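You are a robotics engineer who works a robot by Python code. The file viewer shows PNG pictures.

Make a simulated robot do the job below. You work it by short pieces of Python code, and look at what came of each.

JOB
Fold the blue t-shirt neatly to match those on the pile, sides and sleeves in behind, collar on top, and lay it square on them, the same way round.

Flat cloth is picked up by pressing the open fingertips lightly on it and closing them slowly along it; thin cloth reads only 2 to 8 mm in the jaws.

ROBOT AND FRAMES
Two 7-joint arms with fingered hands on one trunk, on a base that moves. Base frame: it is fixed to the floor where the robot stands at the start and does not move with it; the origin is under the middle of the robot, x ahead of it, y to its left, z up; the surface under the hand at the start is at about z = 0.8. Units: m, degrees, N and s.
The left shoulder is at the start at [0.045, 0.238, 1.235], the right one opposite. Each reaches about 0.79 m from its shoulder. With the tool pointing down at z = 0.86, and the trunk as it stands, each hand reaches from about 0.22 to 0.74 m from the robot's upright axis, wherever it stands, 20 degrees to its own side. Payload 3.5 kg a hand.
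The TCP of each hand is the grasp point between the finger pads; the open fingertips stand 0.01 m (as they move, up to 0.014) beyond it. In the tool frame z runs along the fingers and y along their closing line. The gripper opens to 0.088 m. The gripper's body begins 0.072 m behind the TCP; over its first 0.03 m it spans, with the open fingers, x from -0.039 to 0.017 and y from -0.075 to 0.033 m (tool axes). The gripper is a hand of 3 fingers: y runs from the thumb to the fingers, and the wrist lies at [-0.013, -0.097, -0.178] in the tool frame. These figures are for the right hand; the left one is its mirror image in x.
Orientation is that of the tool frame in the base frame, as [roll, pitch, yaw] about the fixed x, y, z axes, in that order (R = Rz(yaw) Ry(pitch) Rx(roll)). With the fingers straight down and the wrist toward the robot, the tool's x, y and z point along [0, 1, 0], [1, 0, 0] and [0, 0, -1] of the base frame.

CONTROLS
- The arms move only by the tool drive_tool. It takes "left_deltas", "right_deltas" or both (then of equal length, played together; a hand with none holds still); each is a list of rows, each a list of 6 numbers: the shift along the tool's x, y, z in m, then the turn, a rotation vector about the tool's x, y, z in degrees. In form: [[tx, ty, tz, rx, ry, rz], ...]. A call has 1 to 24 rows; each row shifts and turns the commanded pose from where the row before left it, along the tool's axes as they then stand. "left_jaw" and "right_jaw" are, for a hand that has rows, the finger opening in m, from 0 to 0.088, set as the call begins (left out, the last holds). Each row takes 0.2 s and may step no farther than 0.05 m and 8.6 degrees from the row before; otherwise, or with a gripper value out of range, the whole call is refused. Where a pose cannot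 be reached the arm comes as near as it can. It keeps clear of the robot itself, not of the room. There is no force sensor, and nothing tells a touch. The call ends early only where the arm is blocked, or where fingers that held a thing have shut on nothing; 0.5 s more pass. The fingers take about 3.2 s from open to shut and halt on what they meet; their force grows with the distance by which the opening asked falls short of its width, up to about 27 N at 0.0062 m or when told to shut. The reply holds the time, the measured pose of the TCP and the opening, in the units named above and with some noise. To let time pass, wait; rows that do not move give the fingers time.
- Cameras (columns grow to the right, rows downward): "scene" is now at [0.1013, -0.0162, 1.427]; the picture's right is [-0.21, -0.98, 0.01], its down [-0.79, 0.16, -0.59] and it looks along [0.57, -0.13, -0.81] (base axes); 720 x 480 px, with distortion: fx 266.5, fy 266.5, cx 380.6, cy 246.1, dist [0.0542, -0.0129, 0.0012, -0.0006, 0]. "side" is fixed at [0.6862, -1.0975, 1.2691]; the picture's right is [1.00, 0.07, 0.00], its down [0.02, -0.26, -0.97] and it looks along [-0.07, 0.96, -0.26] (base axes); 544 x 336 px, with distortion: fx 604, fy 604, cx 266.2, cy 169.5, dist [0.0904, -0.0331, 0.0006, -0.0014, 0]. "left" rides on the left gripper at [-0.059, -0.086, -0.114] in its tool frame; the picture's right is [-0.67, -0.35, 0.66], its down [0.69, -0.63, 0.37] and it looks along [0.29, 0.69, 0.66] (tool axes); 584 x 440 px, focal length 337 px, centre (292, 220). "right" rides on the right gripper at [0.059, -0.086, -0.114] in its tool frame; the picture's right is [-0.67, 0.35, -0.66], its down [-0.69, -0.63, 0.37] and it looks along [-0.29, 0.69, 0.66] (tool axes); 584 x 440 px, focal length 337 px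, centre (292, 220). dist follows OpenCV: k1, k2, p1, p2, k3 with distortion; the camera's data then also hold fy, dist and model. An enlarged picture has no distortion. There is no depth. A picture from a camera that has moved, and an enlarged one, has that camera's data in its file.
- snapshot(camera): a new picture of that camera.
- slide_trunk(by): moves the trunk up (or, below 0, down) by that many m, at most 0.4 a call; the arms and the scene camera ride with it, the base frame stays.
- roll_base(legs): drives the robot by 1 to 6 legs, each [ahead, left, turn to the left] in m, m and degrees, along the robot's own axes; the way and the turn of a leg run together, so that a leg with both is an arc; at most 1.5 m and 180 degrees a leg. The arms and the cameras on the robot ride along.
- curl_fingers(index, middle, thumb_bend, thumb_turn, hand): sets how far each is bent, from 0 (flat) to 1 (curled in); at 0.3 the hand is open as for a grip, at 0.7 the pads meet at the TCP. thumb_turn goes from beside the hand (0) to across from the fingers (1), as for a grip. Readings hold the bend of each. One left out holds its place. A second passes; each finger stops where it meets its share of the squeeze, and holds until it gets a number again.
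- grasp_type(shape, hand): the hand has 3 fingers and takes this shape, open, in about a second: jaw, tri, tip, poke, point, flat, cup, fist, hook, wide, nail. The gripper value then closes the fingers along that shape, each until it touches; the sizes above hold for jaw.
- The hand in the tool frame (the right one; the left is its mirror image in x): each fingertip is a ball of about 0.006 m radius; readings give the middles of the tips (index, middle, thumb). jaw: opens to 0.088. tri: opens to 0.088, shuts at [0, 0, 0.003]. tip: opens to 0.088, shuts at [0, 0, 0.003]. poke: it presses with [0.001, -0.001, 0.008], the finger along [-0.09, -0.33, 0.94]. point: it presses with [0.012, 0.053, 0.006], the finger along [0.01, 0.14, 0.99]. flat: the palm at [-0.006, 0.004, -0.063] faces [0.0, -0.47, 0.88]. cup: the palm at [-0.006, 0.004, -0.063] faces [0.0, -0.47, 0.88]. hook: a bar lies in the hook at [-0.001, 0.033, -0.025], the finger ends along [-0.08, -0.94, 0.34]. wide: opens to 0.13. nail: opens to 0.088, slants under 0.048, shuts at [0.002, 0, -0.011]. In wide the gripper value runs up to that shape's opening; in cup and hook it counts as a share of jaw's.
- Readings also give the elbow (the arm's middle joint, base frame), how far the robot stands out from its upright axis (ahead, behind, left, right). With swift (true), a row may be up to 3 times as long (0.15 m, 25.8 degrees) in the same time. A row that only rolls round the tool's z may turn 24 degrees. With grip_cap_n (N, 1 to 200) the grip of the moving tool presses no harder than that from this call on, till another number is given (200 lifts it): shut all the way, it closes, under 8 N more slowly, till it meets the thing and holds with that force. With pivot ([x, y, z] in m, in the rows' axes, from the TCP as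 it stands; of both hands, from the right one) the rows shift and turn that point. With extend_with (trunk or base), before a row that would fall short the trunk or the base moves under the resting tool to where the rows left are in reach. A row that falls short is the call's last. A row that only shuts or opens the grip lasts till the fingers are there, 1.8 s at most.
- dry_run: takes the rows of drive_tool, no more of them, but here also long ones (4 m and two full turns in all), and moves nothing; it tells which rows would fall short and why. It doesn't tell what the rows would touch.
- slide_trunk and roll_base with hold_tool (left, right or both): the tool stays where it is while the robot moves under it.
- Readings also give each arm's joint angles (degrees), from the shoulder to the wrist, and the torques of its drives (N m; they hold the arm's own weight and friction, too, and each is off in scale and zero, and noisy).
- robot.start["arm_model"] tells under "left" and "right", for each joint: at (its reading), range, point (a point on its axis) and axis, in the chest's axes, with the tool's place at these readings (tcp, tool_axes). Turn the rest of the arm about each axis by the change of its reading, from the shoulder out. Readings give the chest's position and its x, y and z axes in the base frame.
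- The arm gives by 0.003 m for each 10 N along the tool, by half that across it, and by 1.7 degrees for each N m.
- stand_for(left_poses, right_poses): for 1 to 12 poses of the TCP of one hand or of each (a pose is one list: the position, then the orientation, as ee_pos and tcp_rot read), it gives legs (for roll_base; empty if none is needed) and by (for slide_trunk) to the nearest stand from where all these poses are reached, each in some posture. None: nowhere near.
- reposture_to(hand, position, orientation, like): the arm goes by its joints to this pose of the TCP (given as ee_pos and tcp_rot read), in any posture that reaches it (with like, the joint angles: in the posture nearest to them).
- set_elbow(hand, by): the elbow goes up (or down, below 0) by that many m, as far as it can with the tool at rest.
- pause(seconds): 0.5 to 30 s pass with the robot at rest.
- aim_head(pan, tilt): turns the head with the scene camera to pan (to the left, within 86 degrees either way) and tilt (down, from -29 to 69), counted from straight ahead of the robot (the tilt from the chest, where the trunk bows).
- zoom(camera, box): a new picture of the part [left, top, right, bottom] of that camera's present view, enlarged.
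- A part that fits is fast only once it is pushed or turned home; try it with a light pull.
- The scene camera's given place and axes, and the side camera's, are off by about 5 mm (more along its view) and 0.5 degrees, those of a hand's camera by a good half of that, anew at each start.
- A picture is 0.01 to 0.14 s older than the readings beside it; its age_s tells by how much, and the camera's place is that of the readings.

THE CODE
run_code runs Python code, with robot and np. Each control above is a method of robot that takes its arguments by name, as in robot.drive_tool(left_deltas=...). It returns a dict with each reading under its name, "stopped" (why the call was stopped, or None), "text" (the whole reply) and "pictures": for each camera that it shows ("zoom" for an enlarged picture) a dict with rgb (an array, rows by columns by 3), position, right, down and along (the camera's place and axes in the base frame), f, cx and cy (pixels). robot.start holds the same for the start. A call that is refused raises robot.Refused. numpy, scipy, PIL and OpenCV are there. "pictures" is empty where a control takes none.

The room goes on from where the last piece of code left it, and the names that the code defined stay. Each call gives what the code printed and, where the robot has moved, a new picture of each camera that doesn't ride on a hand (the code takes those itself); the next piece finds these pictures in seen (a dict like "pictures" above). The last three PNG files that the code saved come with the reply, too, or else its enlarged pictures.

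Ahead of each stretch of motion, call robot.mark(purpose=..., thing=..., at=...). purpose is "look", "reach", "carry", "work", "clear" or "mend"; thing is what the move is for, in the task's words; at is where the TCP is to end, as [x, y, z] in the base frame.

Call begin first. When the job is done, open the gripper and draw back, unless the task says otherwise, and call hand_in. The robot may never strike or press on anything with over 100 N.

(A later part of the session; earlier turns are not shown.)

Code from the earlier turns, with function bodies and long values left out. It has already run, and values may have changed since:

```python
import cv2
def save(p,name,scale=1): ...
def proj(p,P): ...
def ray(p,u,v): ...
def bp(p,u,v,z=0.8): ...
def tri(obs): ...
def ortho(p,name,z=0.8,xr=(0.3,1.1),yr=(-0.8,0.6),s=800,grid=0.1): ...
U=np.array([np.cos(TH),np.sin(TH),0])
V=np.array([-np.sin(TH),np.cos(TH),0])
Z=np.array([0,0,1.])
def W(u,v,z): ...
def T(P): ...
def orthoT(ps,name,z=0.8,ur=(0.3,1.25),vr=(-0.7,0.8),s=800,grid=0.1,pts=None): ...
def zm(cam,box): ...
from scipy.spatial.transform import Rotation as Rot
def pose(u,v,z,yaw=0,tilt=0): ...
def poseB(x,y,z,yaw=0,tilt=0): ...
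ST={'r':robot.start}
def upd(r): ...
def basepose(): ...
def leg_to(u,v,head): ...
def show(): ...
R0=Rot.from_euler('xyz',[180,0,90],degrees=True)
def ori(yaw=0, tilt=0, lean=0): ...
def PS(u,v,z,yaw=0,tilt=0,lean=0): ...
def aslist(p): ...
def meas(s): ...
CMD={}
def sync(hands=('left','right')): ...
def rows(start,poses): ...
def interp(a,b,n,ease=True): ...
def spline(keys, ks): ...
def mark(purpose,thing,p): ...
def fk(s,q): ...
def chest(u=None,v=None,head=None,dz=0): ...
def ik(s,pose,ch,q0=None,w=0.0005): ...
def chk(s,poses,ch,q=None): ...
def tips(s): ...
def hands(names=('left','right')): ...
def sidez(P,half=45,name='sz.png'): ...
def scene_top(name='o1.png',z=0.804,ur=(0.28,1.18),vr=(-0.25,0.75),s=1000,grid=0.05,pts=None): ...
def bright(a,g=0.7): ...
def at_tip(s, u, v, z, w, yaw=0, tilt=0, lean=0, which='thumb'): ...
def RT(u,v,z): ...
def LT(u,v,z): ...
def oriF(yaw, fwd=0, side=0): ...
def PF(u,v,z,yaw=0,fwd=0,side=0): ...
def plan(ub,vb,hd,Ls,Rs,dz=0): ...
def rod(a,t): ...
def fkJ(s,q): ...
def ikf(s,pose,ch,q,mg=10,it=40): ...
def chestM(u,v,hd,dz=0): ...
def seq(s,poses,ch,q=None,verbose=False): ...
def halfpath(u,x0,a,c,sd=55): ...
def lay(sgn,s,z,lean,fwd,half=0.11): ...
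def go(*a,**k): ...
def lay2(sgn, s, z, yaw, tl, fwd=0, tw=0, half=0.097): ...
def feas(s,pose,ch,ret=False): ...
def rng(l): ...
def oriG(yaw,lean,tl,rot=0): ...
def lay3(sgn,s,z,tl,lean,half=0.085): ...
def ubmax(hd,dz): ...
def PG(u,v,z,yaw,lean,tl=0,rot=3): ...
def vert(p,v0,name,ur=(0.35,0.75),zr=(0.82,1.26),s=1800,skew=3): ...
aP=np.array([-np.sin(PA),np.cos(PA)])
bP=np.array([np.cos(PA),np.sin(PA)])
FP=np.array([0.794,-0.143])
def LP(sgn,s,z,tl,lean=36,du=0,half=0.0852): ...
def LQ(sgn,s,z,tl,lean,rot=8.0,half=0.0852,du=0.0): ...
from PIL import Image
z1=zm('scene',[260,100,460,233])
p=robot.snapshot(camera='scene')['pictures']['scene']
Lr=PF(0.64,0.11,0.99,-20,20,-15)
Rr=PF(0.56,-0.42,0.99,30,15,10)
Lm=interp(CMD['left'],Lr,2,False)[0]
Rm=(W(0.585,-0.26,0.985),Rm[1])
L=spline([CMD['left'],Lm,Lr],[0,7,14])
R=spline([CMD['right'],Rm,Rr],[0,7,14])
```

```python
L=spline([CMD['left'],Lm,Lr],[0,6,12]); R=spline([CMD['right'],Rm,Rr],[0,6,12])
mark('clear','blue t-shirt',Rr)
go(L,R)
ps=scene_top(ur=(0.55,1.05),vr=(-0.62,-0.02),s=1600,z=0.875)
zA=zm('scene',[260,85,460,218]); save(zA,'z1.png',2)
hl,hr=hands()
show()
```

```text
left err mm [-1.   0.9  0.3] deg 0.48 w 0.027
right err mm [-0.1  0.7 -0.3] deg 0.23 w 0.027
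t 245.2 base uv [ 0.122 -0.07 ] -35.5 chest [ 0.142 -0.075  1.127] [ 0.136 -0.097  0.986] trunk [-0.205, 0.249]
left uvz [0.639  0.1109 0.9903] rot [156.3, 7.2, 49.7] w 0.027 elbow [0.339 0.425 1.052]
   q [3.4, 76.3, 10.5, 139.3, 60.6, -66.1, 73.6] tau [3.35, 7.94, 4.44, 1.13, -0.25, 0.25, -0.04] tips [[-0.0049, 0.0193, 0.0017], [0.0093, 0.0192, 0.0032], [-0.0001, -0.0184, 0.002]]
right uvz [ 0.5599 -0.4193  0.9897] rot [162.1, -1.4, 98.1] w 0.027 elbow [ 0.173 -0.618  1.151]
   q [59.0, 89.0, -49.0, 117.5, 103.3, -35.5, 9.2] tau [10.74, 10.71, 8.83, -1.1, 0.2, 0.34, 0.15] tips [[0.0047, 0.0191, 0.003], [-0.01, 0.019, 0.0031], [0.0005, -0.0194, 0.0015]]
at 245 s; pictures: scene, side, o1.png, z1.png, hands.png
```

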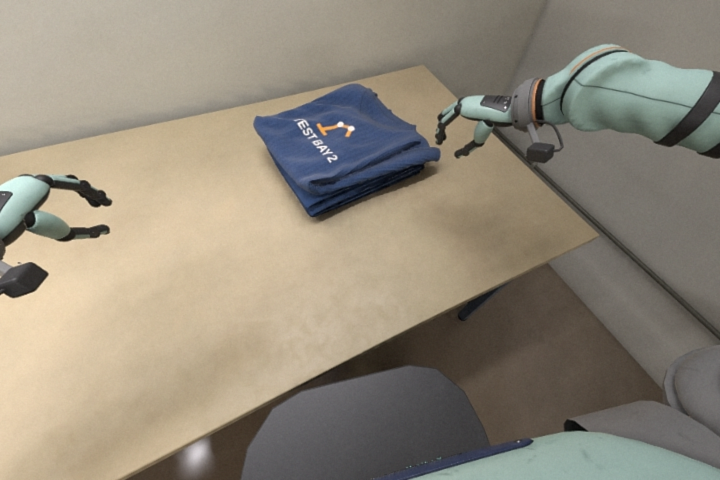

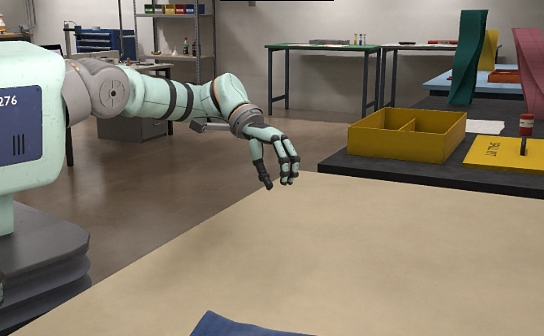

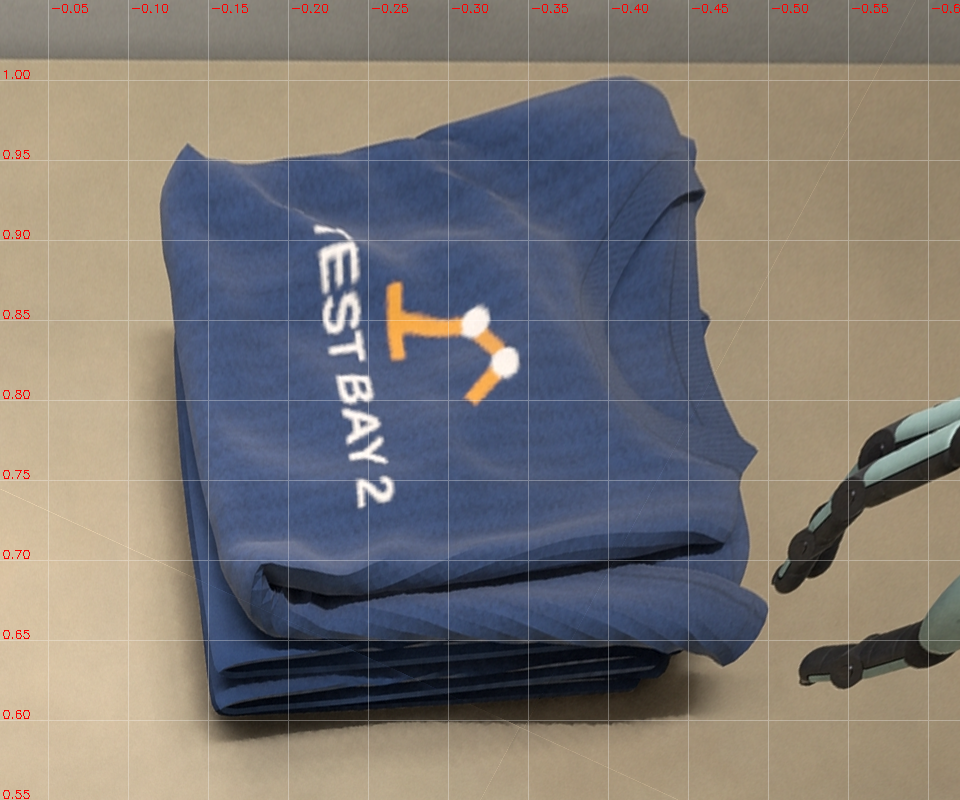

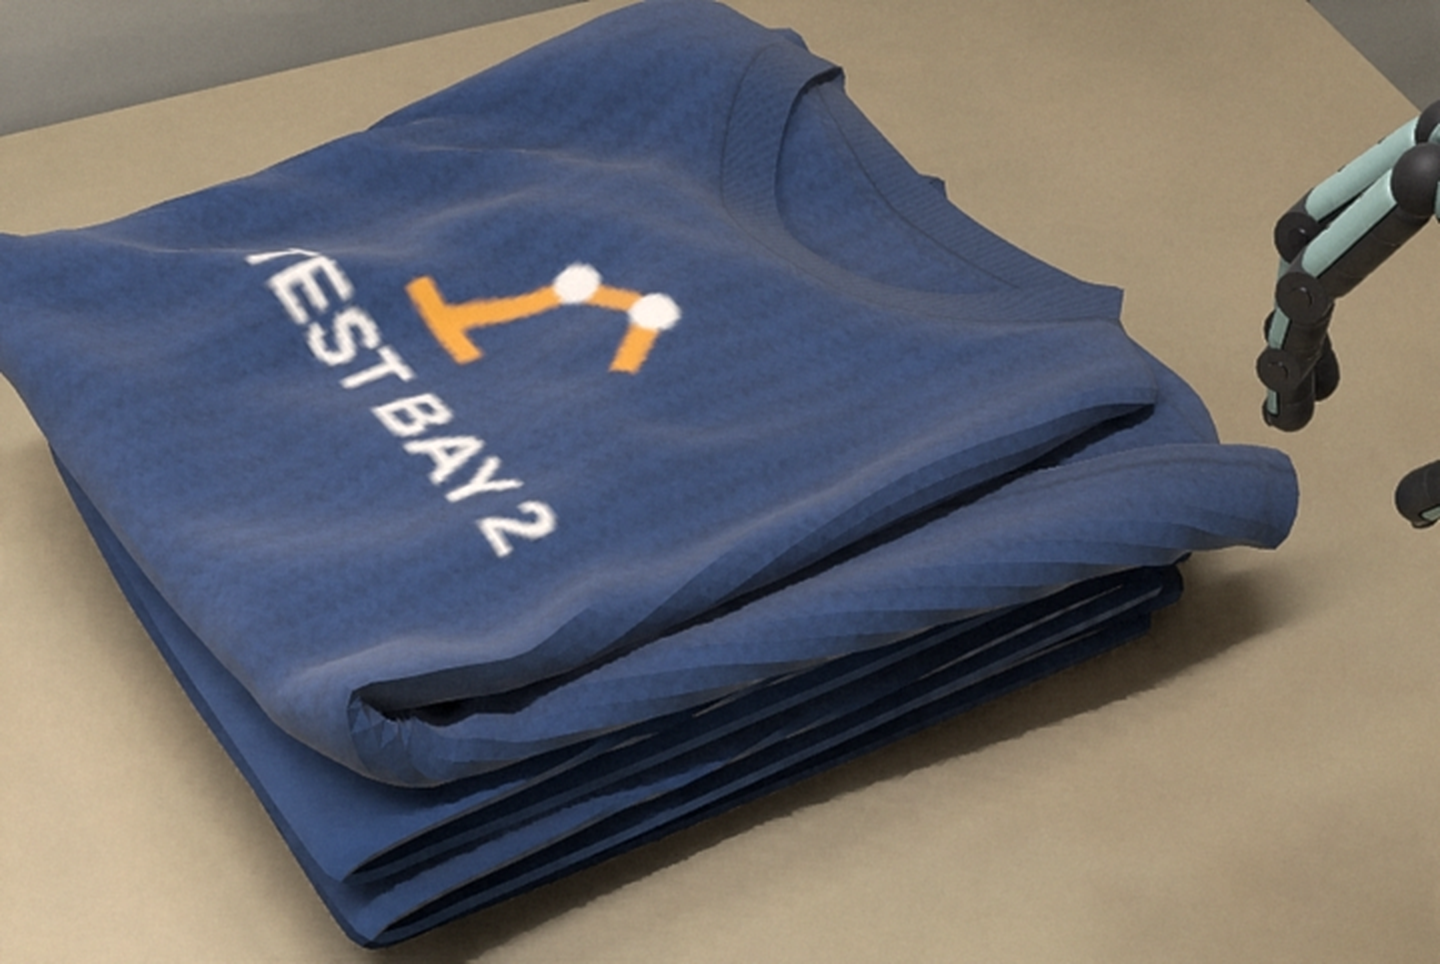

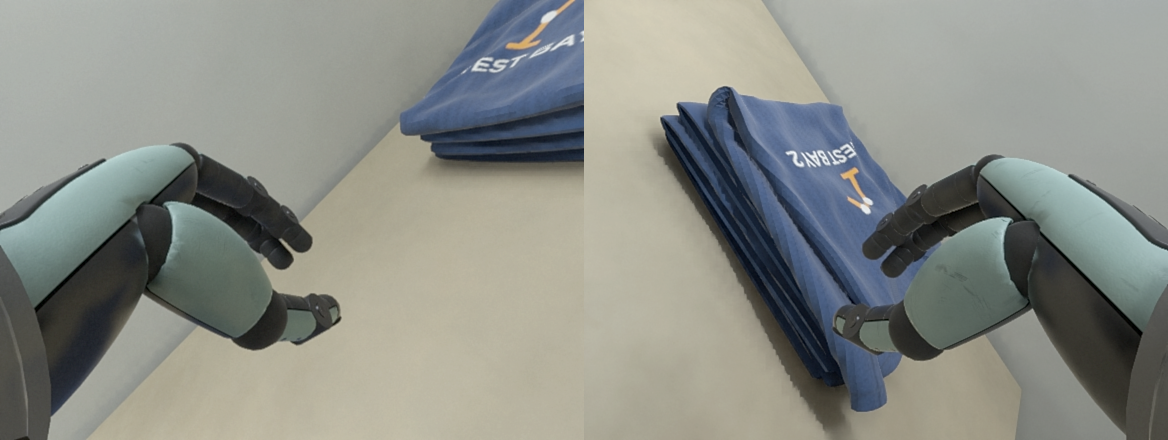

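```python
psA=ps; hrA=hr; hlA=hl
zA=zm('scene',[245,75,455,215])
zrA=zm('right',[50,70,370,420])
robot.mark(purpose='reach',thing='blue t-shirt',at=[float(a) for a in W(0.58,-0.64,0.99)])
r=upd(robot.roll_base(legs=[leg_to(0.122,-0.31,-33)])); print(r['stopped']); sync(); show()
psB=scene_top(ur=(0.55,1.05),vr=(-0.62,-0.02),s=1600,z=0.88)
hl,hr=hands()
```

```text
None
t 247.4 base uv [ 0.12  -0.307] -33.4 chest [ 0.142 -0.315  1.127] [ 0.139 -0.093  0.986] trunk [-0.205, 0.25]
left uvz [ 0.6308 -0.108   0.9906] rot [156.3, 7.1, 52.2] w 0.027 elbow [0.318 0.194 1.052]
   q [3.4, 76.3, 10.5, 139.2, 60.6, -66.1, 73.6] tau [3.33, 8.32, 4.67, 1.55, -0.29, 0.22, 0.01] tips [[-0.0049, 0.0193, 0.0017], [0.0093, 0.0192, 0.0032], [-0.0001, -0.0184, 0.002]]
right uvz [ 0.5739 -0.6412  0.9891] rot [162.0, -1.5, 100.5] w 0.027 elbow [ 0.196 -0.854  1.151]
   q [58.9, 89.0, -49.0, 117.5, 103.4, -35.5, 9.1] tau [10.85, 10.98, 9.12, -0.8, 0.12, 0.41, 0.17] tips [[0.0047, 0.0191, 0.003], [-0.01, 0.019, 0.0031], [0.0005, -0.0194, 0.0015]]
at 247 s; pictures: scene, side, o1.png, hands.png
```

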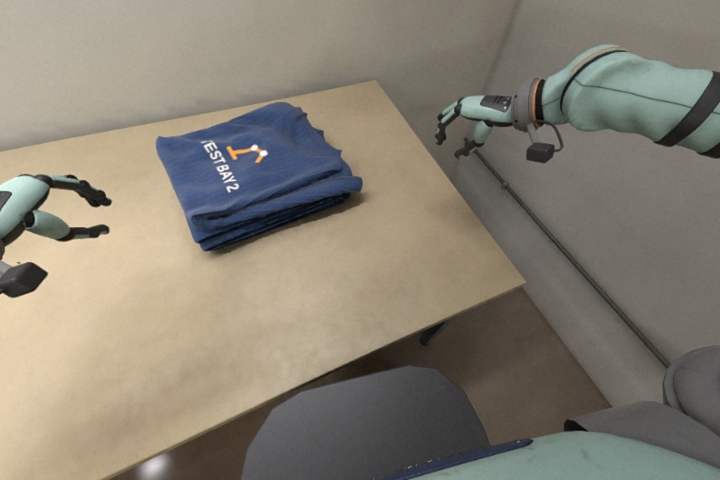

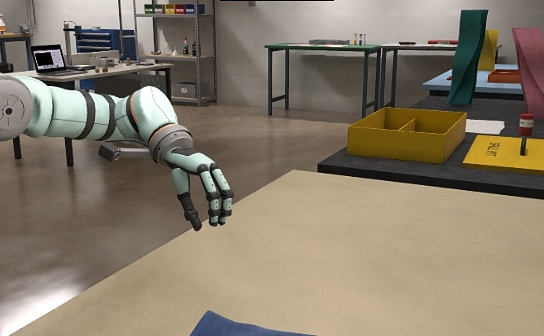

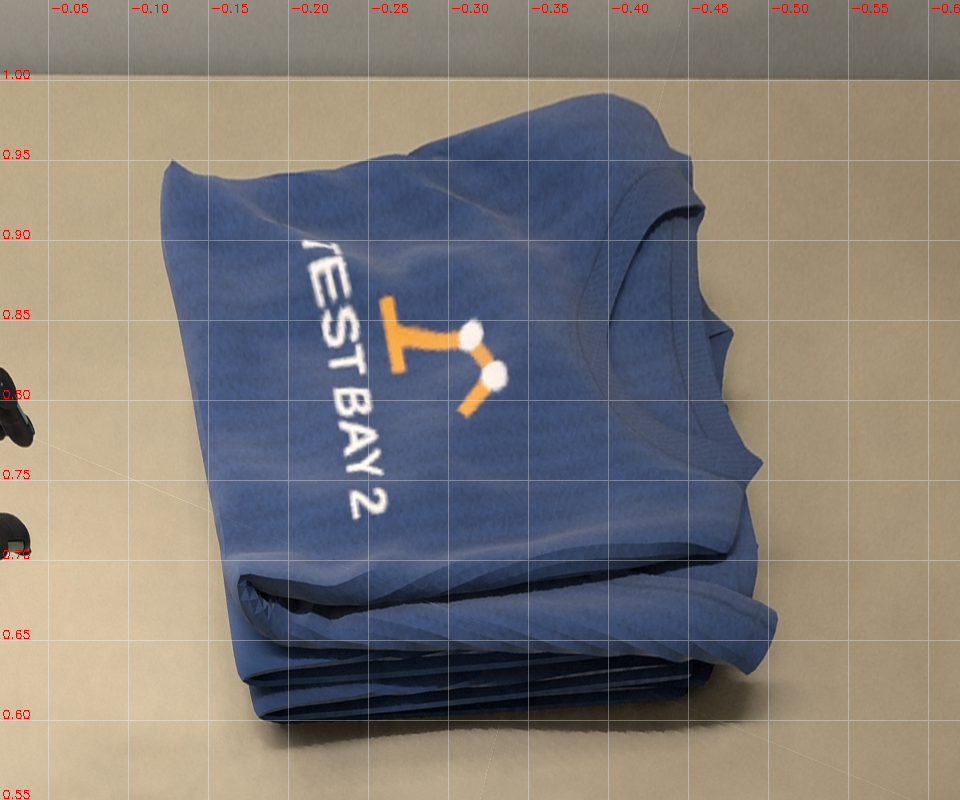

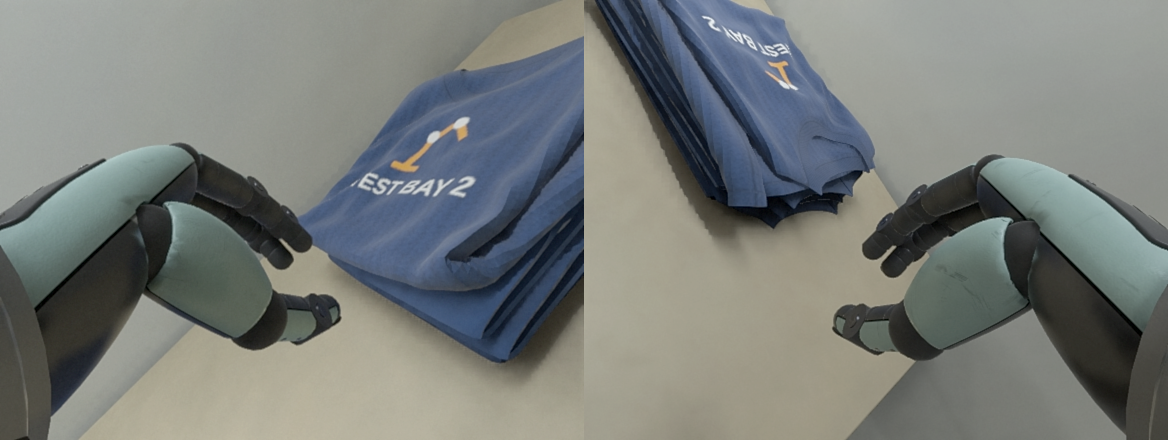

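```python
zB=zm('scene',[150,95,370,255])
zr=zm('right',[60,40,320,250]); zl=zm('left',[290,30,584,370])
print(zA['rgb'].shape,zB['rgb'].shape,zr['rgb'].shape,zl['rgb'].shape)
a=Image.fromarray(bright(zA['rgb'])); b=Image.fromarray(bright(zB['rgb']))
im=Image.new('RGB',(max(a.width,b.width)*2,(a.height+b.height)*2)); im.paste(a.resize((a.width*2,a.height*2),Image.LANCZOS),(0,0)); im.paste(b.resize((b.width*2,b.height*2),Image.LANCZOS),(0,a.height*2)); im.save('ab.png')
Image.fromarray(bright(zr['rgb'])).resize((zr['rgb'].shape[1]*2,zr['rgb'].shape[0]*2),Image.LANCZOS).save('zr.png')
Image.fromarray(bright(zl['rgb'])).resize((zl['rgb'].shape[1]*2,zl['rgb'].shape[0]*2),Image.LANCZOS).save('zl.png')
```

```text
(482, 720, 3) (482, 720, 3) (440, 584, 3) (440, 584, 3)
at 247 s; pictures: ab.png, zr.png, zl.png
```

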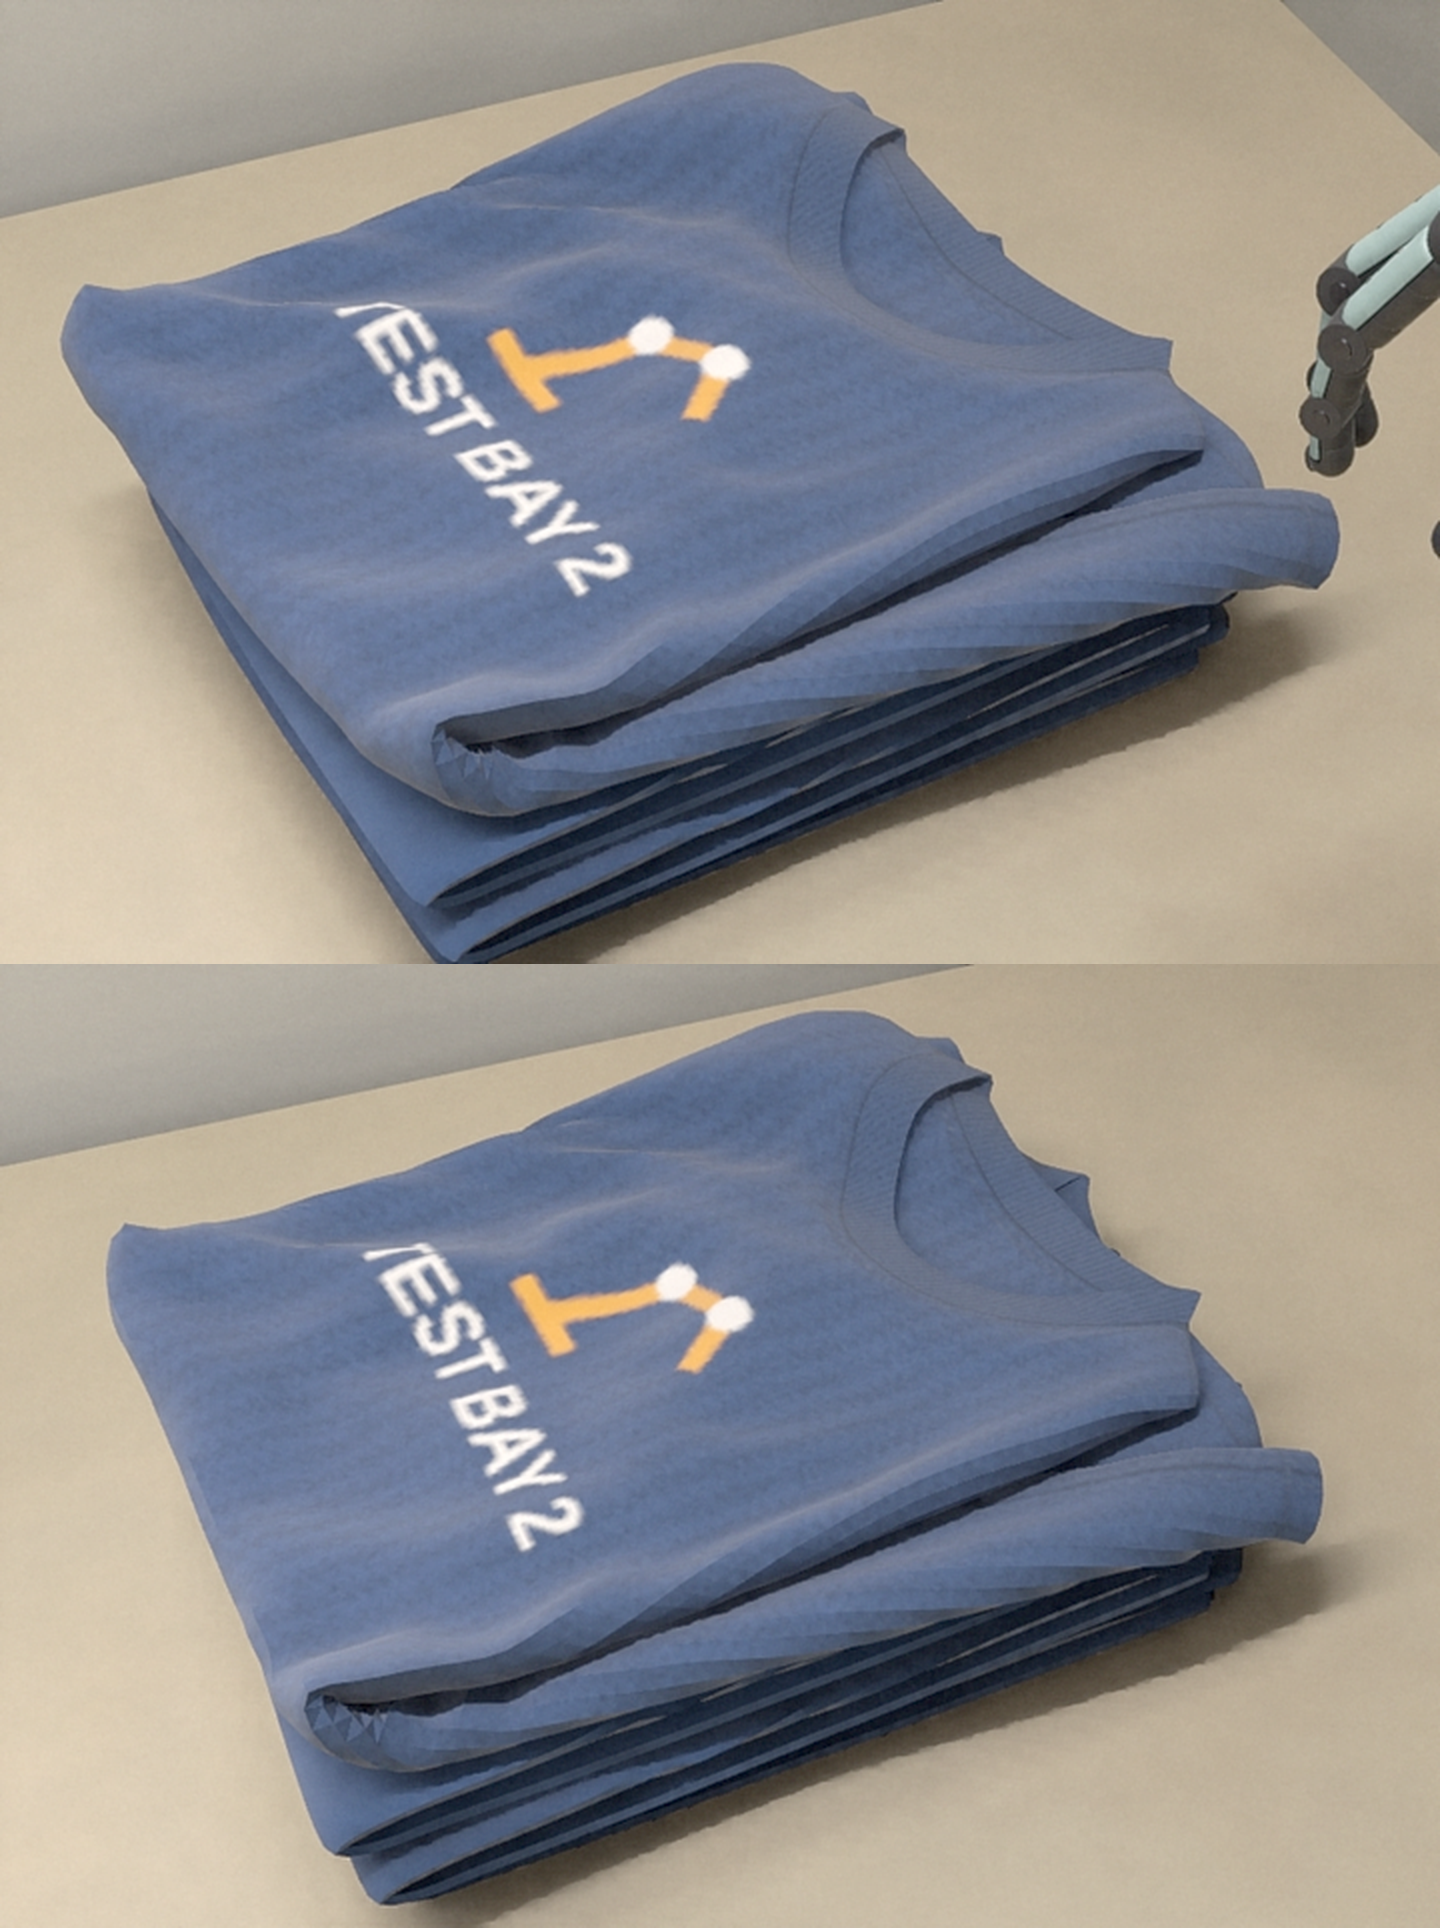

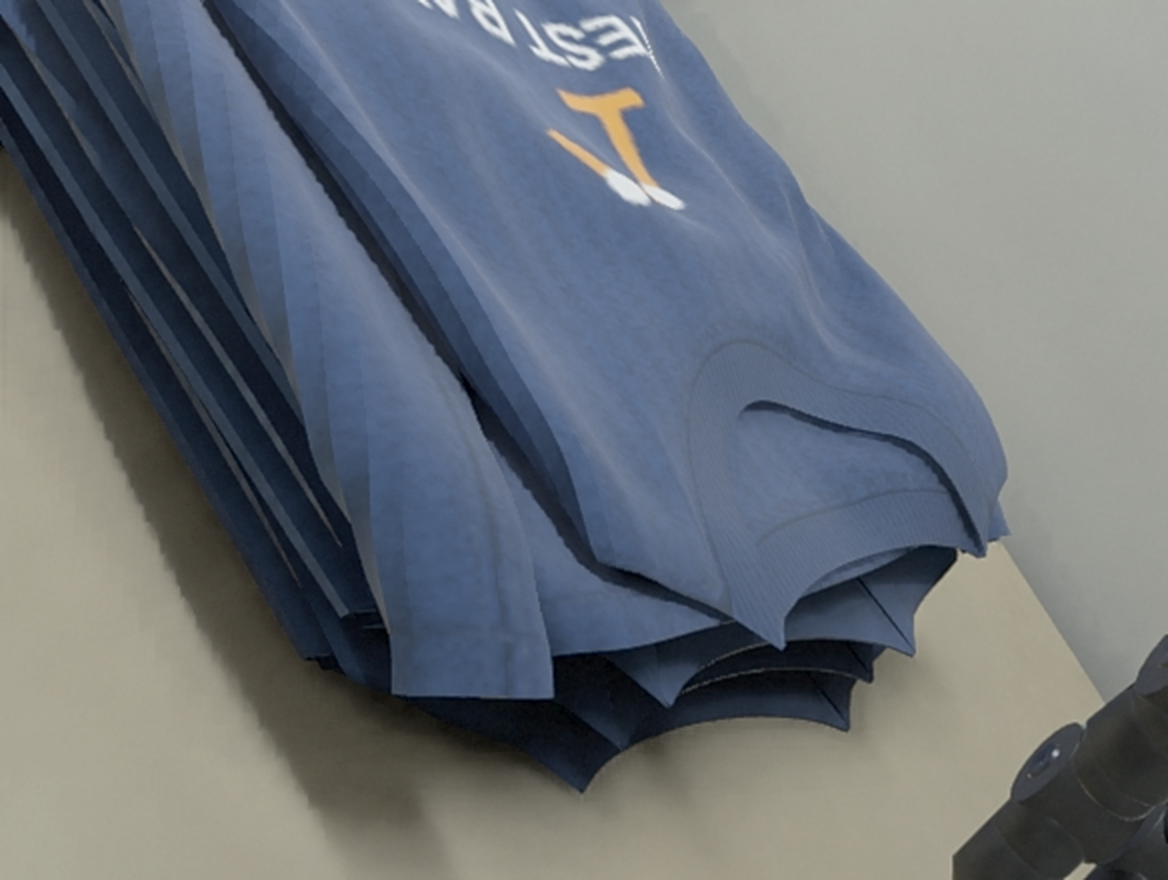

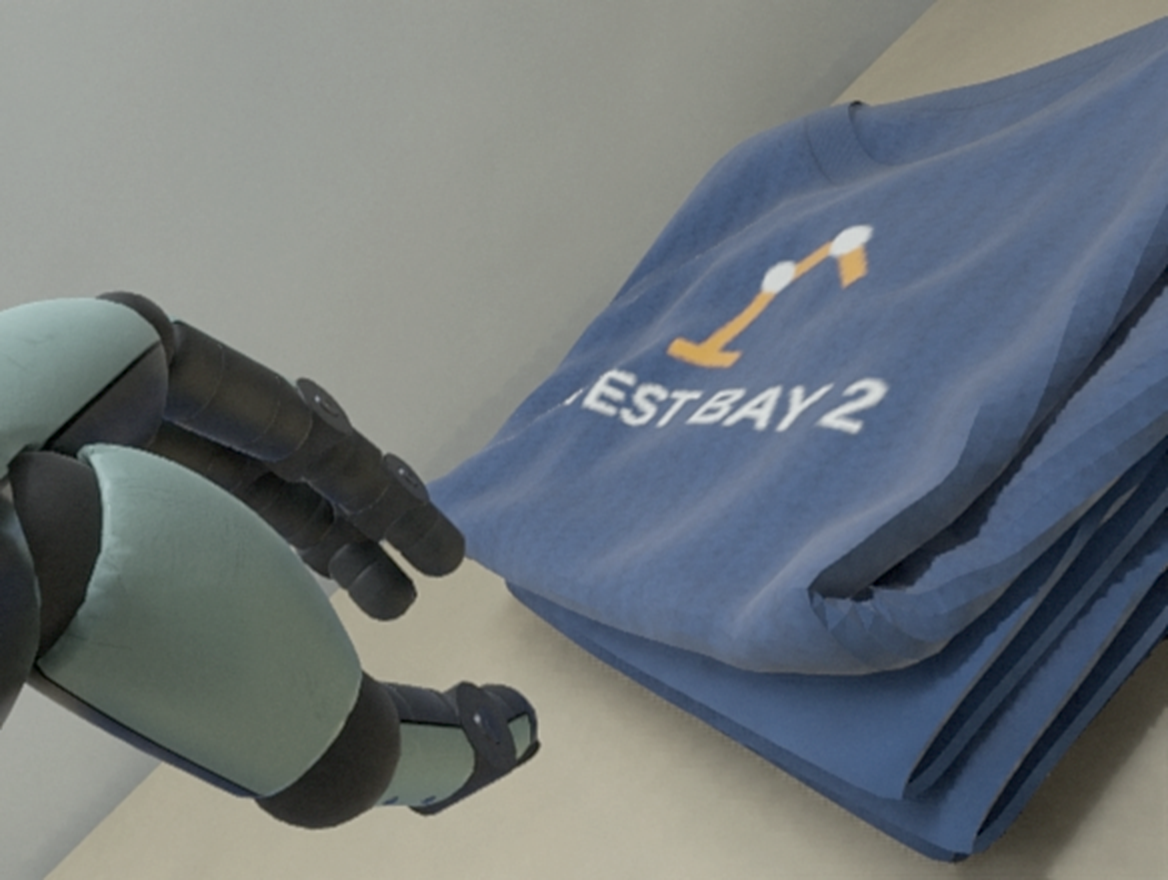

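```python
def tt(nm,A=None,B=None,Rr_=None,Ll=None):
    obs=[]
    if A: obs.append((zA,A[0]/2,A[1]/2))
    if B: obs.append((zB,B[0]/2,(B[1]-964)/2))
    if Rr_: obs.append((zr,Rr_[0]/2,Rr_[1]/2))
    if Ll: obs.append((zl,Ll[0]/2,Ll[1]/2))
    X,e=tri(obs); t=T(X); d=t[:2]-np.array(FP)
    print(f'{nm:22s}',np.round(t,3),'pile a,b',np.round([d@np.array(aP)[:2],d@np.array(bP)[:2]],3),[list(x) for x in e]); return t
print(aP,bP)
tt('collar near',(1172,339),(1201,1293),(781,648))
tt('collar far',(905,130),(992,1077),(982,556))
tt('shoulder near',(1203,450),(1196,1406),(600,562))
tt('hem corner low',(1318,588),(1308,1543),(393,694))
tt('hem corner top',(1325,497),(1314,1453),(553,697))
tt('fold far tip',(86,285),(126,1223))
tt('fold near',(440,725),(315,1690),None,(812,588))
tt('pile near corner',(428,906),(343,1856),None,(906,797))
tt('dot1',(651,335),(677,1282),(662,197),(778,277))
tt('dot2',(727,362),(730,1314),(627,188),(851,240))
tt('hem far bump',(1000,236),(1086,1175))
tt('far shoulder',(860,97),(950,1039),(1008,533))
tt('2 bottom',(584,596),(527,1552),None,(858,434))
tt('pile collar far',None,(1086,1175),(913,654))
tt('pile collar near',None,(1240,1385),(668,706))
```

```text
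[-0.09584575  0.9953962 ] [0.9953962  0.09584575]
collar near            [ 0.78  -0.503  0.866] pile a,b [-0.357 -0.049] [[np.float64(0.2), np.float64(-0.2)], [np.float64(-0.4), np.float64(-2.4)], [np.float64(-3.2), np.float64(0.9)]]
collar far             [ 0.932 -0.463  0.873] pile a,b [-0.332  0.106] [[np.float64(0.4), np.float64(-0.2)], [np.float64(-0.4), np.float64(-2.0)], [np.float64(-2.1), np.float64(0.6)]]
shoulder near          [ 0.717 -0.478  0.869] pile a,b [-0.326 -0.108] [[np.float64(-0.1), np.float64(-1.7)], [np.float64(-0.4), np.float64(-2.2)], [np.float64(-5.3), np.float64(1.6)]]
hem corner low         [ 0.661 -0.5    0.843] pile a,b [-0.342 -0.166] [[np.float64(0.4), np.float64(-0.9)], [np.float64(-1.3), np.float64(-2.3)], [np.float64(-5.3), np.float64(2.2)]]
hem corner top         [ 0.687 -0.514  0.86 ] pile a,b [-0.359 -0.142] [[np.float64(-0.3), np.float64(-2.2)], [np.float64(-0.3), np.float64(-2.3)], [np.float64(-6.7), np.float64(2.1)]]
fold far tip           [ 0.925 -0.137  0.896] pile a,b [-0.006  0.131] [[np.float64(0.2), np.float64(0.5)], [np.float64(-0.2), np.float64(-0.4)]]
fold near              [ 0.672 -0.181  0.901] pile a,b [-0.026 -0.125] [[np.float64(-0.9), np.float64(-2.2)], [np.float64(-1.7), np.float64(-2.5)], [np.float64(5.3), np.float64(3.7)]]
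pile near corner       [ 0.654 -0.16   0.847] pile a,b [-0.003 -0.141] [[np.float64(-0.8), np.float64(-1.3)], [np.float64(-0.9), np.float64(-4.3)], [np.float64(6.0), np.float64(6.1)]]
dot1                   [ 0.841 -0.315  0.882] pile a,b [-0.176  0.031] [[np.float64(-0.3), np.float64(-2.1)], [np.float64(-1.0), np.float64(-3.6)], [np.float64(-2.5), np.float64(-0.1)], [np.float64(2.3), np.float64(1.6)]]
dot2                   [ 0.808 -0.331  0.889] pile a,b [-0.188 -0.004] [[np.float64(-0.8), np.float64(-2.0)], [np.float64(-0.5), np.float64(-3.6)], [np.float64(-3.1), np.float64(0.0)], [np.float64(2.2), np.float64(1.2)]]
hem far bump           [ 0.891 -0.488  0.844] pile a,b [-0.353  0.064] [[np.float64(0.0), np.float64(0.3)], [np.float64(-0.1), np.float64(-0.2)]]
far shoulder           [ 0.955 -0.453  0.878] pile a,b [-0.324  0.131] [[np.float64(-0.3), np.float64(-2.0)], [np.float64(0.6), np.float64(-1.3)], [np.float64(-3.0), np.float64(0.5)]]
2 bottom               [ 0.724 -0.243  0.883] pile a,b [-0.093 -0.079] [[np.float64(-2.1), np.float64(-1.0)], [np.float64(-1.5), np.float64(-3.2)], [np.float64(5.5), np.float64(1.8)]]
pile collar far        [ 0.894 -0.489  0.844] pile a,b [-0.354  0.066] [[np.float64(0.1), np.float64(-2.0)], [np.float64(-2.2), np.float64(0.4)]]
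pile collar near       [ 0.749 -0.506  0.843] pile a,b [-0.357 -0.08 ] [[np.float64(-0.2), np.float64(-2.4)], [np.float64(-3.3), np.float64(0.8)]]
at 247 s; pictures: none, as the robot has not moved
```

```python
zs=[zm('scene',[250,150,370,230]),zm('right',[70,40,260,220]),zm('left',[430,100,584,300])]
for z in zs: print(np.round(T(z['position']),3))
def slice_uz(p,v,ur=(0.64,0.78),zr_=(0.83,0.92),s=3000):
    us=ur[0]+(np.arange(int((ur[1]-ur[0])*s))+.5)/s; zz=zr_[1]-(np.arange(int((zr_[1]-zr_[0])*s))+.5)/s
    B,A=np.meshgrid(zz,us,indexing='ij'); P=A[...,None]*U+v*V+B[...,None]*Z
    uv,_=proj(p,P)
    return cv2.remap(np.asarray(p['rgb']).astype(np.uint8),uv[...,0].astype(np.float32),uv[...,1].astype(np.float32),cv2.INTER_CUBIC)
rowsI=[]
for v in (-0.34,-0.39,-0.44):
    ims=[bright(slice_uz(p,v),0.6) for p in zs[:2]]
    mix=np.stack([ims[0][...,2],ims[1][...,2],ims[1][...,2]],-1)
    row=[]
    for im in ims+[mix]:
        im=np.ascontiguousarray(im)
        for u in np.arange(0.66,0.78,0.02):
            c=int((u-0.64)*3000); cv2.line(im,(c,0),(c,270),(255,255,255),1); cv2.putText(im,f'{u:.2f}',(c+2,12),0,0.4,(255,255,0),1)
        for z in np.arange(0.84,0.92,0.02):
            c=int((0.92-z)*3000); cv2.line(im,(0,c),(420,c),(255,255,255),1); cv2.putText(im,f'{z:.2f}',(2,c-2),0,0.4,(255,255,0),1)
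        row.append(im)
    rowsI.append(np.hstack(row))
Image.fromarray(np.vstack(rowsI)).save('sl.png')
Image.fromarray(bright(zs[0]['rgb'])).resize((1440,960),Image.LANCZOS).save('z1.png')
```

```text
[ 0.265 -0.359  1.312]
[ 0.445 -0.654  1.073]
[ 0.498 -0.118  1.068]
at 247 s; pictures: sl.png, z1.png
```

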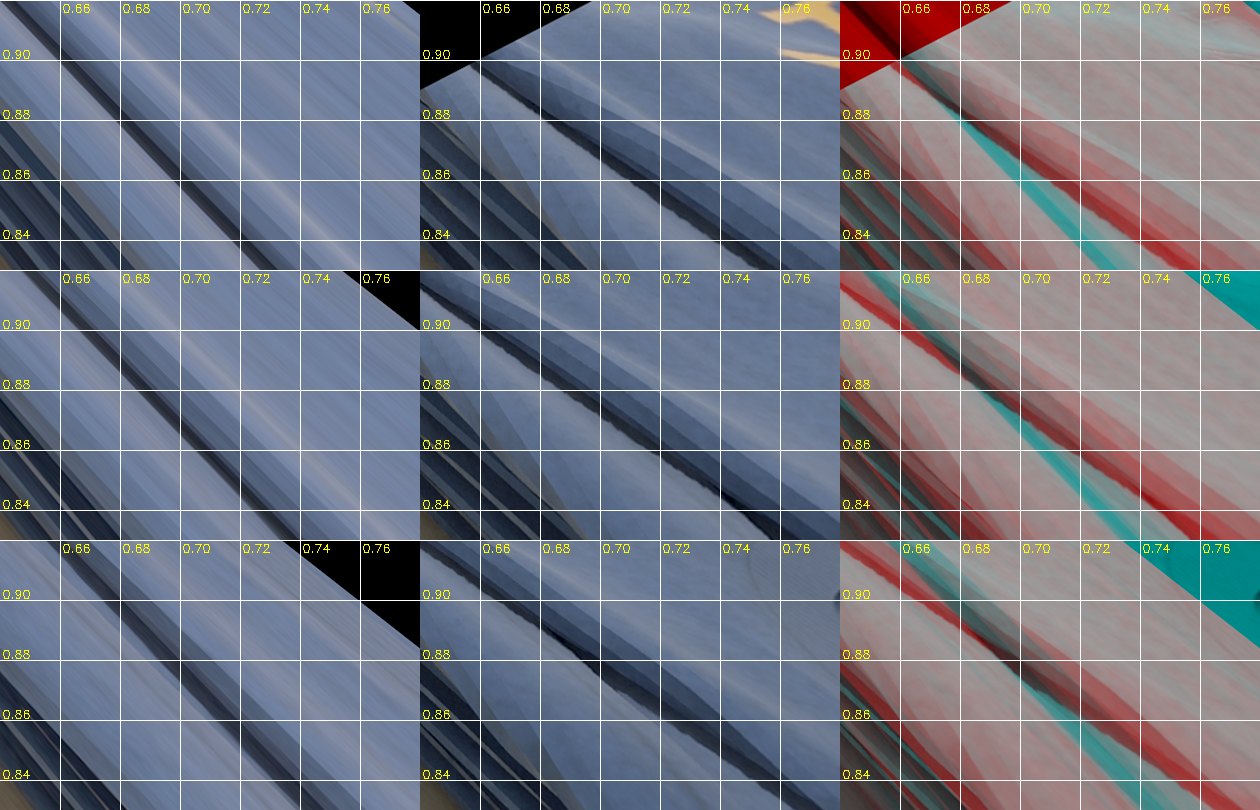

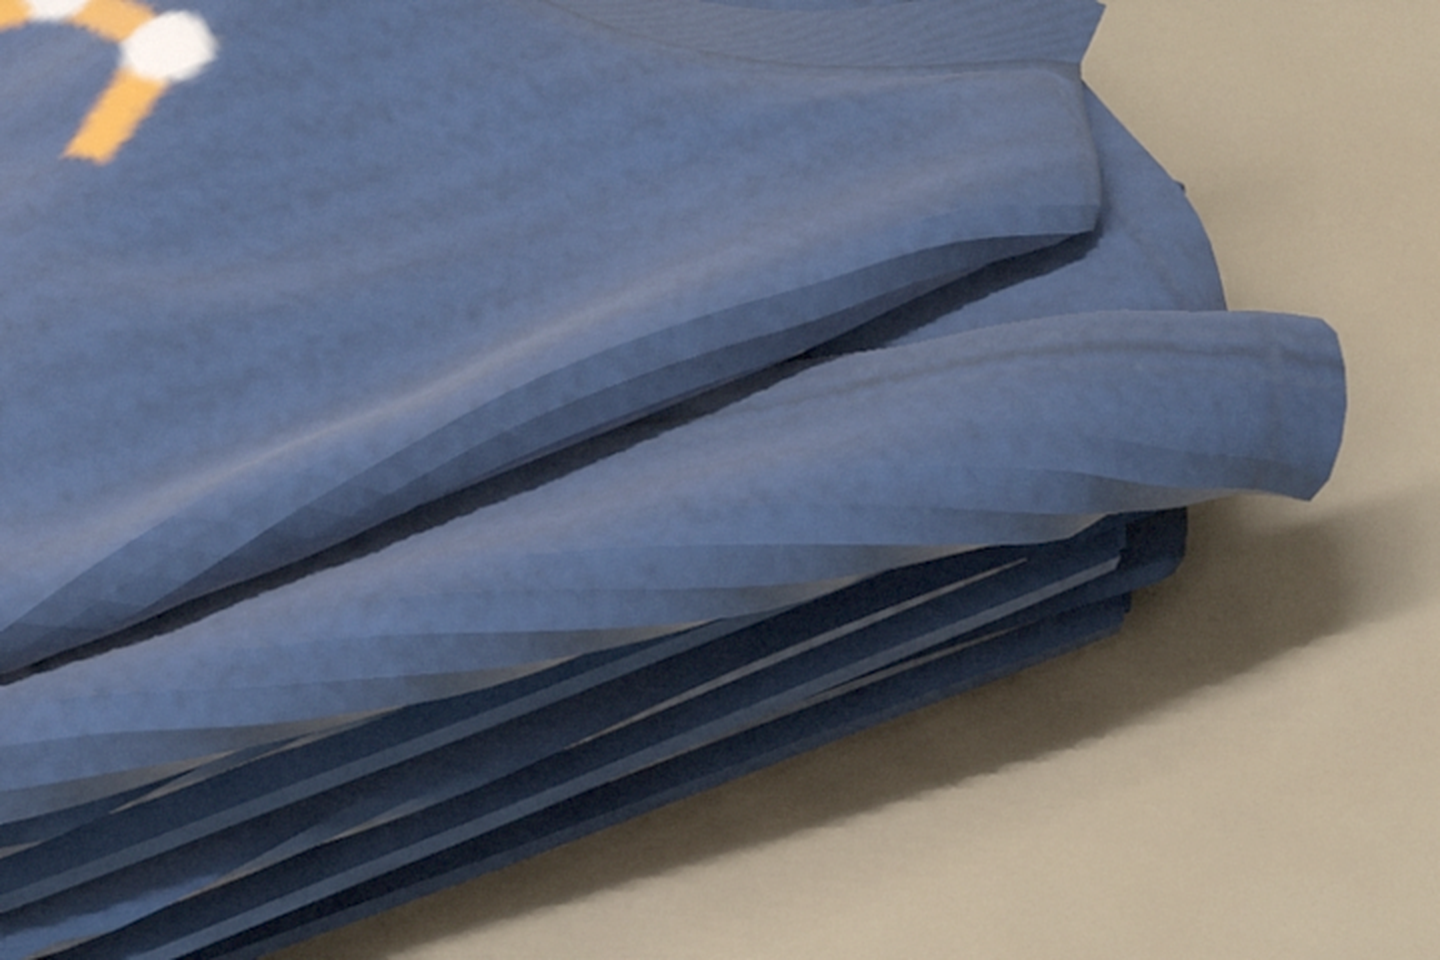

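```python
def PT(u,v,z,yaw,tilt,roll=0):
    return (W(u,v,z),Rot.from_euler('z',-21+yaw,degrees=True)*Rot.from_euler('y',-tilt,degrees=True)*Rot.from_euler('x',roll,degrees=True)*R0)
YG=52; dG=np.array([np.cos(np.radians(YG)),np.sin(np.radians(YG))]); G=np.array([0.737,-0.457])
Rpre=PT(*(G-0.055*dG),0.888,YG,50); Rg=PT(*G,0.881,YG,50)
Rmid=PT(*(G-0.11*dG),0.925,46,42)
Lh=PF(0.615,-0.40,0.915,-65,45,0)
Lmid=PF(0.60,-0.27,0.965,-45,33,-8)
ch=(np.array(ST['r']['chest position']),np.array(ST['r']['chest axes']).T)
print(seq('right',[Rmid,Rpre,Rg,PT(*G,0.93,YG,50),PT(G[0]-0.035,G[1]-0.004,0.88,YG-5,50)],ch,q=np.array(ST['r']['right_joint angles']),verbose=True))
print(seq('left',[Lmid,Lh,PF(0.68,-0.43,0.865,-65,45,0),PF(0.72,-0.43,0.862,-65,45,0)],ch,q=np.array(ST['r']['left_joint angles']),verbose=True))
L=spline([CMD['left'],Lmid,Lh],[0,7,14]); R=spline([CMD['right'],Rmid,Rpre],[0,8,14])
r=go(L,R,dry=True)
```

```text
Traceback (most recent call last):
  File "code98", line 9, in <module>
    print(seq('right',[Rmid,Rpre,Rg,PT(*G,0.93,YG,50),PT(G[0]-0.035,G[1]-0.004,0.88,YG-5,50)],ch,q=np.array(ST['r']['right_joint angles']),verbose=True))
          ~~~^^^^^^^^^^^^^^^^^^^^^^^^^^^^^^^^^^^^^^^^^^^^^^^^^^^^^^^^^^^^^^^^^^^^^^^^^^^^^^^^^^^^^^^^^^^^^^^^^^^^^^^^^^^^^^^^^^^^^^^^^^^^^^^^^^^^^^^^^^^
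  File "code55", line 33, in seq
    q,e,el=ikf(s,p,ch,q); worst=max(worst,e)
           ~~~^^^^^^^^^^
  File "code55", line 17, in ikf
    x,R,J,P=fkJ(s,q); e=np.r_[pt-x,0.2*cv2.Rodrigues(Rt@R.T)[0].ravel()]
            ~~~^^^^^
  File "code55", line 9, in fkJ
    p=PT[s][i]; P.append(R@p+t); A.append(R@AX[s][i]); Ri=rod(AX[s][i],dq[i]); t=R@(p-Ri@p)+t; R=R@Ri
      ~~^^^
TypeError: 'function' object is not subscriptable
at 247 s; pictures: none, as the robot has not moved
```

```python
PTT=PT
am=robot.start['arm_model']
PT={s:np.array(am[s]['point']) for s in ('left','right')}
print(seq('right',[Rmid,Rpre,Rg,PTT(*G,0.93,YG,50),PTT(G[0]-0.035,G[1]-0.004,0.88,YG-5,50)],ch,q=np.array(ST['r']['right_joint angles']),verbose=True))
print(seq('left',[Lmid,Lh,PF(0.68,-0.43,0.865,-65,45,0),PF(0.72,-0.43,0.862,-65,45,0)],ch,q=np.array(ST['r']['left_joint angles']),verbose=True))
L=spline([CMD['left'],Lmid,Lh],[0,7,14]); R=spline([CMD['right'],Rmid,Rpre],[0,8,14])
r=go(L+interp(Lh,Lh,6)+interp(Lh,PF(0.72,-0.43,0.862,-65,45,0),4),R+interp(Rpre,Rg,3)+interp(Rg,PTT(*G,0.93,YG,50),3)+[PTT(*G,0.93,YG,50)]*4,dry=True)
```

```text
right [ 0.67 -0.54  0.92] [ 46  52 -37  93 123 -29 -47] 0.3 elbow [ 0.28 -0.79  0.99]
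   right [ 0.7  -0.5   0.89] [ 45  32 -28  75 135 -44 -68] 0.0 elbow [ 0.31 -0.72  0.93]
   right [ 0.74 -0.46  0.88] [ 51  25 -29  65 133 -43 -71] 0.2 elbow [ 0.34 -0.68  0.93]
   right [ 0.74 -0.46  0.93] [ 54  30 -33  72 130 -39 -62] 0.1 elbow [ 0.35 -0.7   0.95]
   right [ 0.7  -0.46  0.88] [ 44  31 -33  81 124 -29 -65] 0.2 elbow [ 0.3  -0.71  0.92]
0.0003471128753247688
   left [ 0.6  -0.27  0.96] [  24   -2    0  136   44 -104    7] 32.1 elbow [ 0.33 -0.13  0.84]
   left [ 0.62 -0.4   0.92] [ 25  -1 -26 122  17 -82 -10] 0.0 elbow [ 0.33 -0.14  0.84]
   left [ 0.68 -0.43  0.86] [ 32   2 -25 102  14 -64 -11] 0.3 elbow [ 0.36 -0.14  0.85]
   left [ 0.72 -0.43  0.86] [ 38   4 -23  94  16 -59 -13] 0.0 elbow [ 0.39 -0.14  0.87]
0.0320755971850946
left_deltas 24 max step [0.036 4.999]
right_deltas 24 max step [0.023 4.447]
left hand would fall short: row 8, 9, 10, 11, 12, 13, 14, 21, 22, 23, 24 (row 8: joint 1, 2 at its end (1 is at the shoulder); short by 0.008 m and 2.0 degrees; another posture of the arm reaches the last pose; with extend_with the robot looks for a place from which the rows are in reach)
left fingertips at the last pose, as now bent (base frame): [[0.516, -0.679, 0.863], [0.526, -0.677, 0.872], [0.521, -0.642, 0.855]]
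right fingertips at the last pose, as now bent (base frame): [[0.535, -0.679, 0.942], [0.542, -0.691, 0.942], [0.516, -0.696, 0.913]]
at 247 s; pictures: scene, side
```

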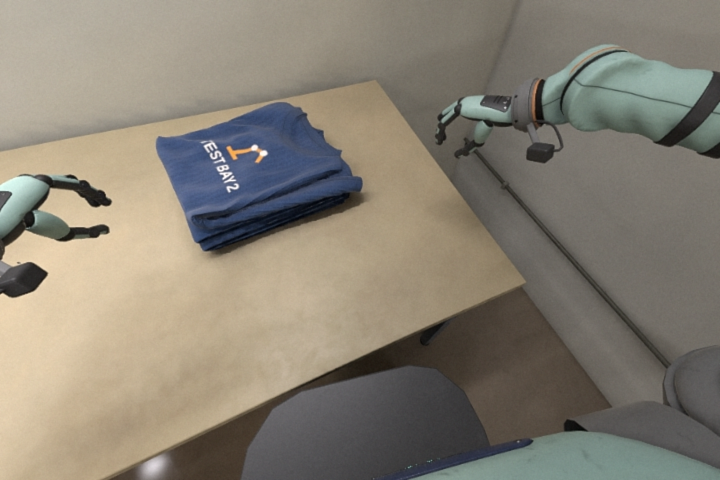

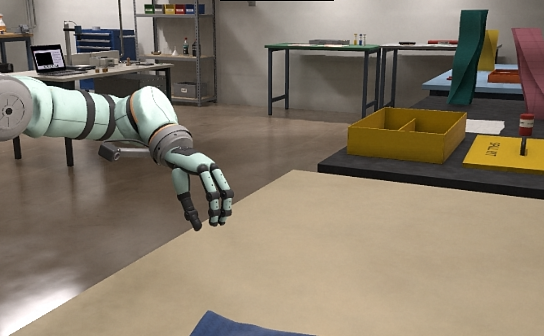

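```python
for yl,tl in ((-25,38),(-35,32),(-15,35)):
    Lh=PTT(0.635,-0.415,0.905,yl,tl); Lmid=PTT(0.64,-0.27,0.975,(yl-18)/2,(tl+22)/2,0)
    Le=PTT(0.72,-0.44,0.864,yl,tl)
    print(yl,tl); seq('left',[Lmid,Lh,Le],ch,q=np.array(ST['r']['left_joint angles']),verbose=True)
    L=spline([CMD['left'],Lmid,Lh],[0,7,14])
    r=go(L+interp(Lh,Lh,6)+interp(Lh,Le,4),R+interp(Rpre,Rg,3)+interp(Rg,PTT(*G,0.93,YG,50),3)+[PTT(*G,0.93,YG,50)]*4,dry=True)
```

```text
-25 38
   left [ 0.64 -0.27  0.98] [  27    0   -3  136   31 -103   35] 2.6 elbow [ 0.34 -0.12  0.84]
   left [ 0.63 -0.42  0.9 ] [ 22  -3 -27 116  -5 -67  40] 0.0 elbow [ 0.31 -0.15  0.83]
   left [ 0.72 -0.44  0.86] [ 34  -1 -22  93  -8 -51  42] 0.0 elbow [ 0.37 -0.16  0.86]
left_deltas 24 max step [0.029 1.83 ]
right_deltas 24 max step [0.023 4.447]
every row is in reach
left fingertips at the last pose, as now bent (base frame): [[0.523, -0.684, 0.874], [0.533, -0.675, 0.874], [0.505, -0.659, 0.851]]
right fingertips at the last pose, as now bent (base frame): [[0.535, -0.679, 0.942], [0.542, -0.691, 0.942], [0.516, -0.696, 0.913]]
-35 32
   left [ 0.64 -0.27  0.98] [ 40  50 -27 136  47 -92  77] 0.5 elbow [0.44 0.07 0.97]
   left [ 0.63 -0.42  0.9 ] [ 45  30 -47 118  19 -77  74] 0.0 elbow [ 0.45 -0.03  0.92]
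   left [ 0.72 -0.44  0.86] [ 53  28 -50  94  14 -56  71] 0.0 elbow [ 0.48 -0.06  0.94]
left_deltas 24 max step [0.029 2.096]
right_deltas 24 max step [0.023 4.447]
every row is in reach
left fingertips at the last pose, as now bent (base frame): [[0.52, -0.686, 0.872], [0.532, -0.678, 0.872], [0.506, -0.656, 0.853]]
right fingertips at the last pose, as now bent (base frame): [[0.535, -0.679, 0.942], [0.542, -0.691, 0.942], [0.516, -0.696, 0.913]]
-15 35
   left [ 0.64 -0.27  0.98] [  29    9  -10  136   30 -109   51] 1.0 elbow [ 0.37 -0.09  0.85]
   left [ 0.63 -0.42  0.9 ] [ 30   2 -35 114  -8 -85  64] 0.0 elbow [ 0.35 -0.14  0.85]
   left [ 0.72 -0.44  0.86] [ 41   4 -33  91 -11 -70  69] 0.0 elbow [ 0.4  -0.15  0.87]
left_deltas 24 max step [0.029 1.599]
right_deltas 24 max step [0.023 4.447]
every row is in reach
left fingertips at the last pose, as now bent (base frame): [[0.526, -0.683, 0.873], [0.534, -0.672, 0.873], [0.503, -0.66, 0.852]]
right fingertips at the last pose, as now bent (base frame): [[0.535, -0.679, 0.942], [0.542, -0.691, 0.942], [0.516, -0.696, 0.913]]
at 247 s; pictures: scene, side
```

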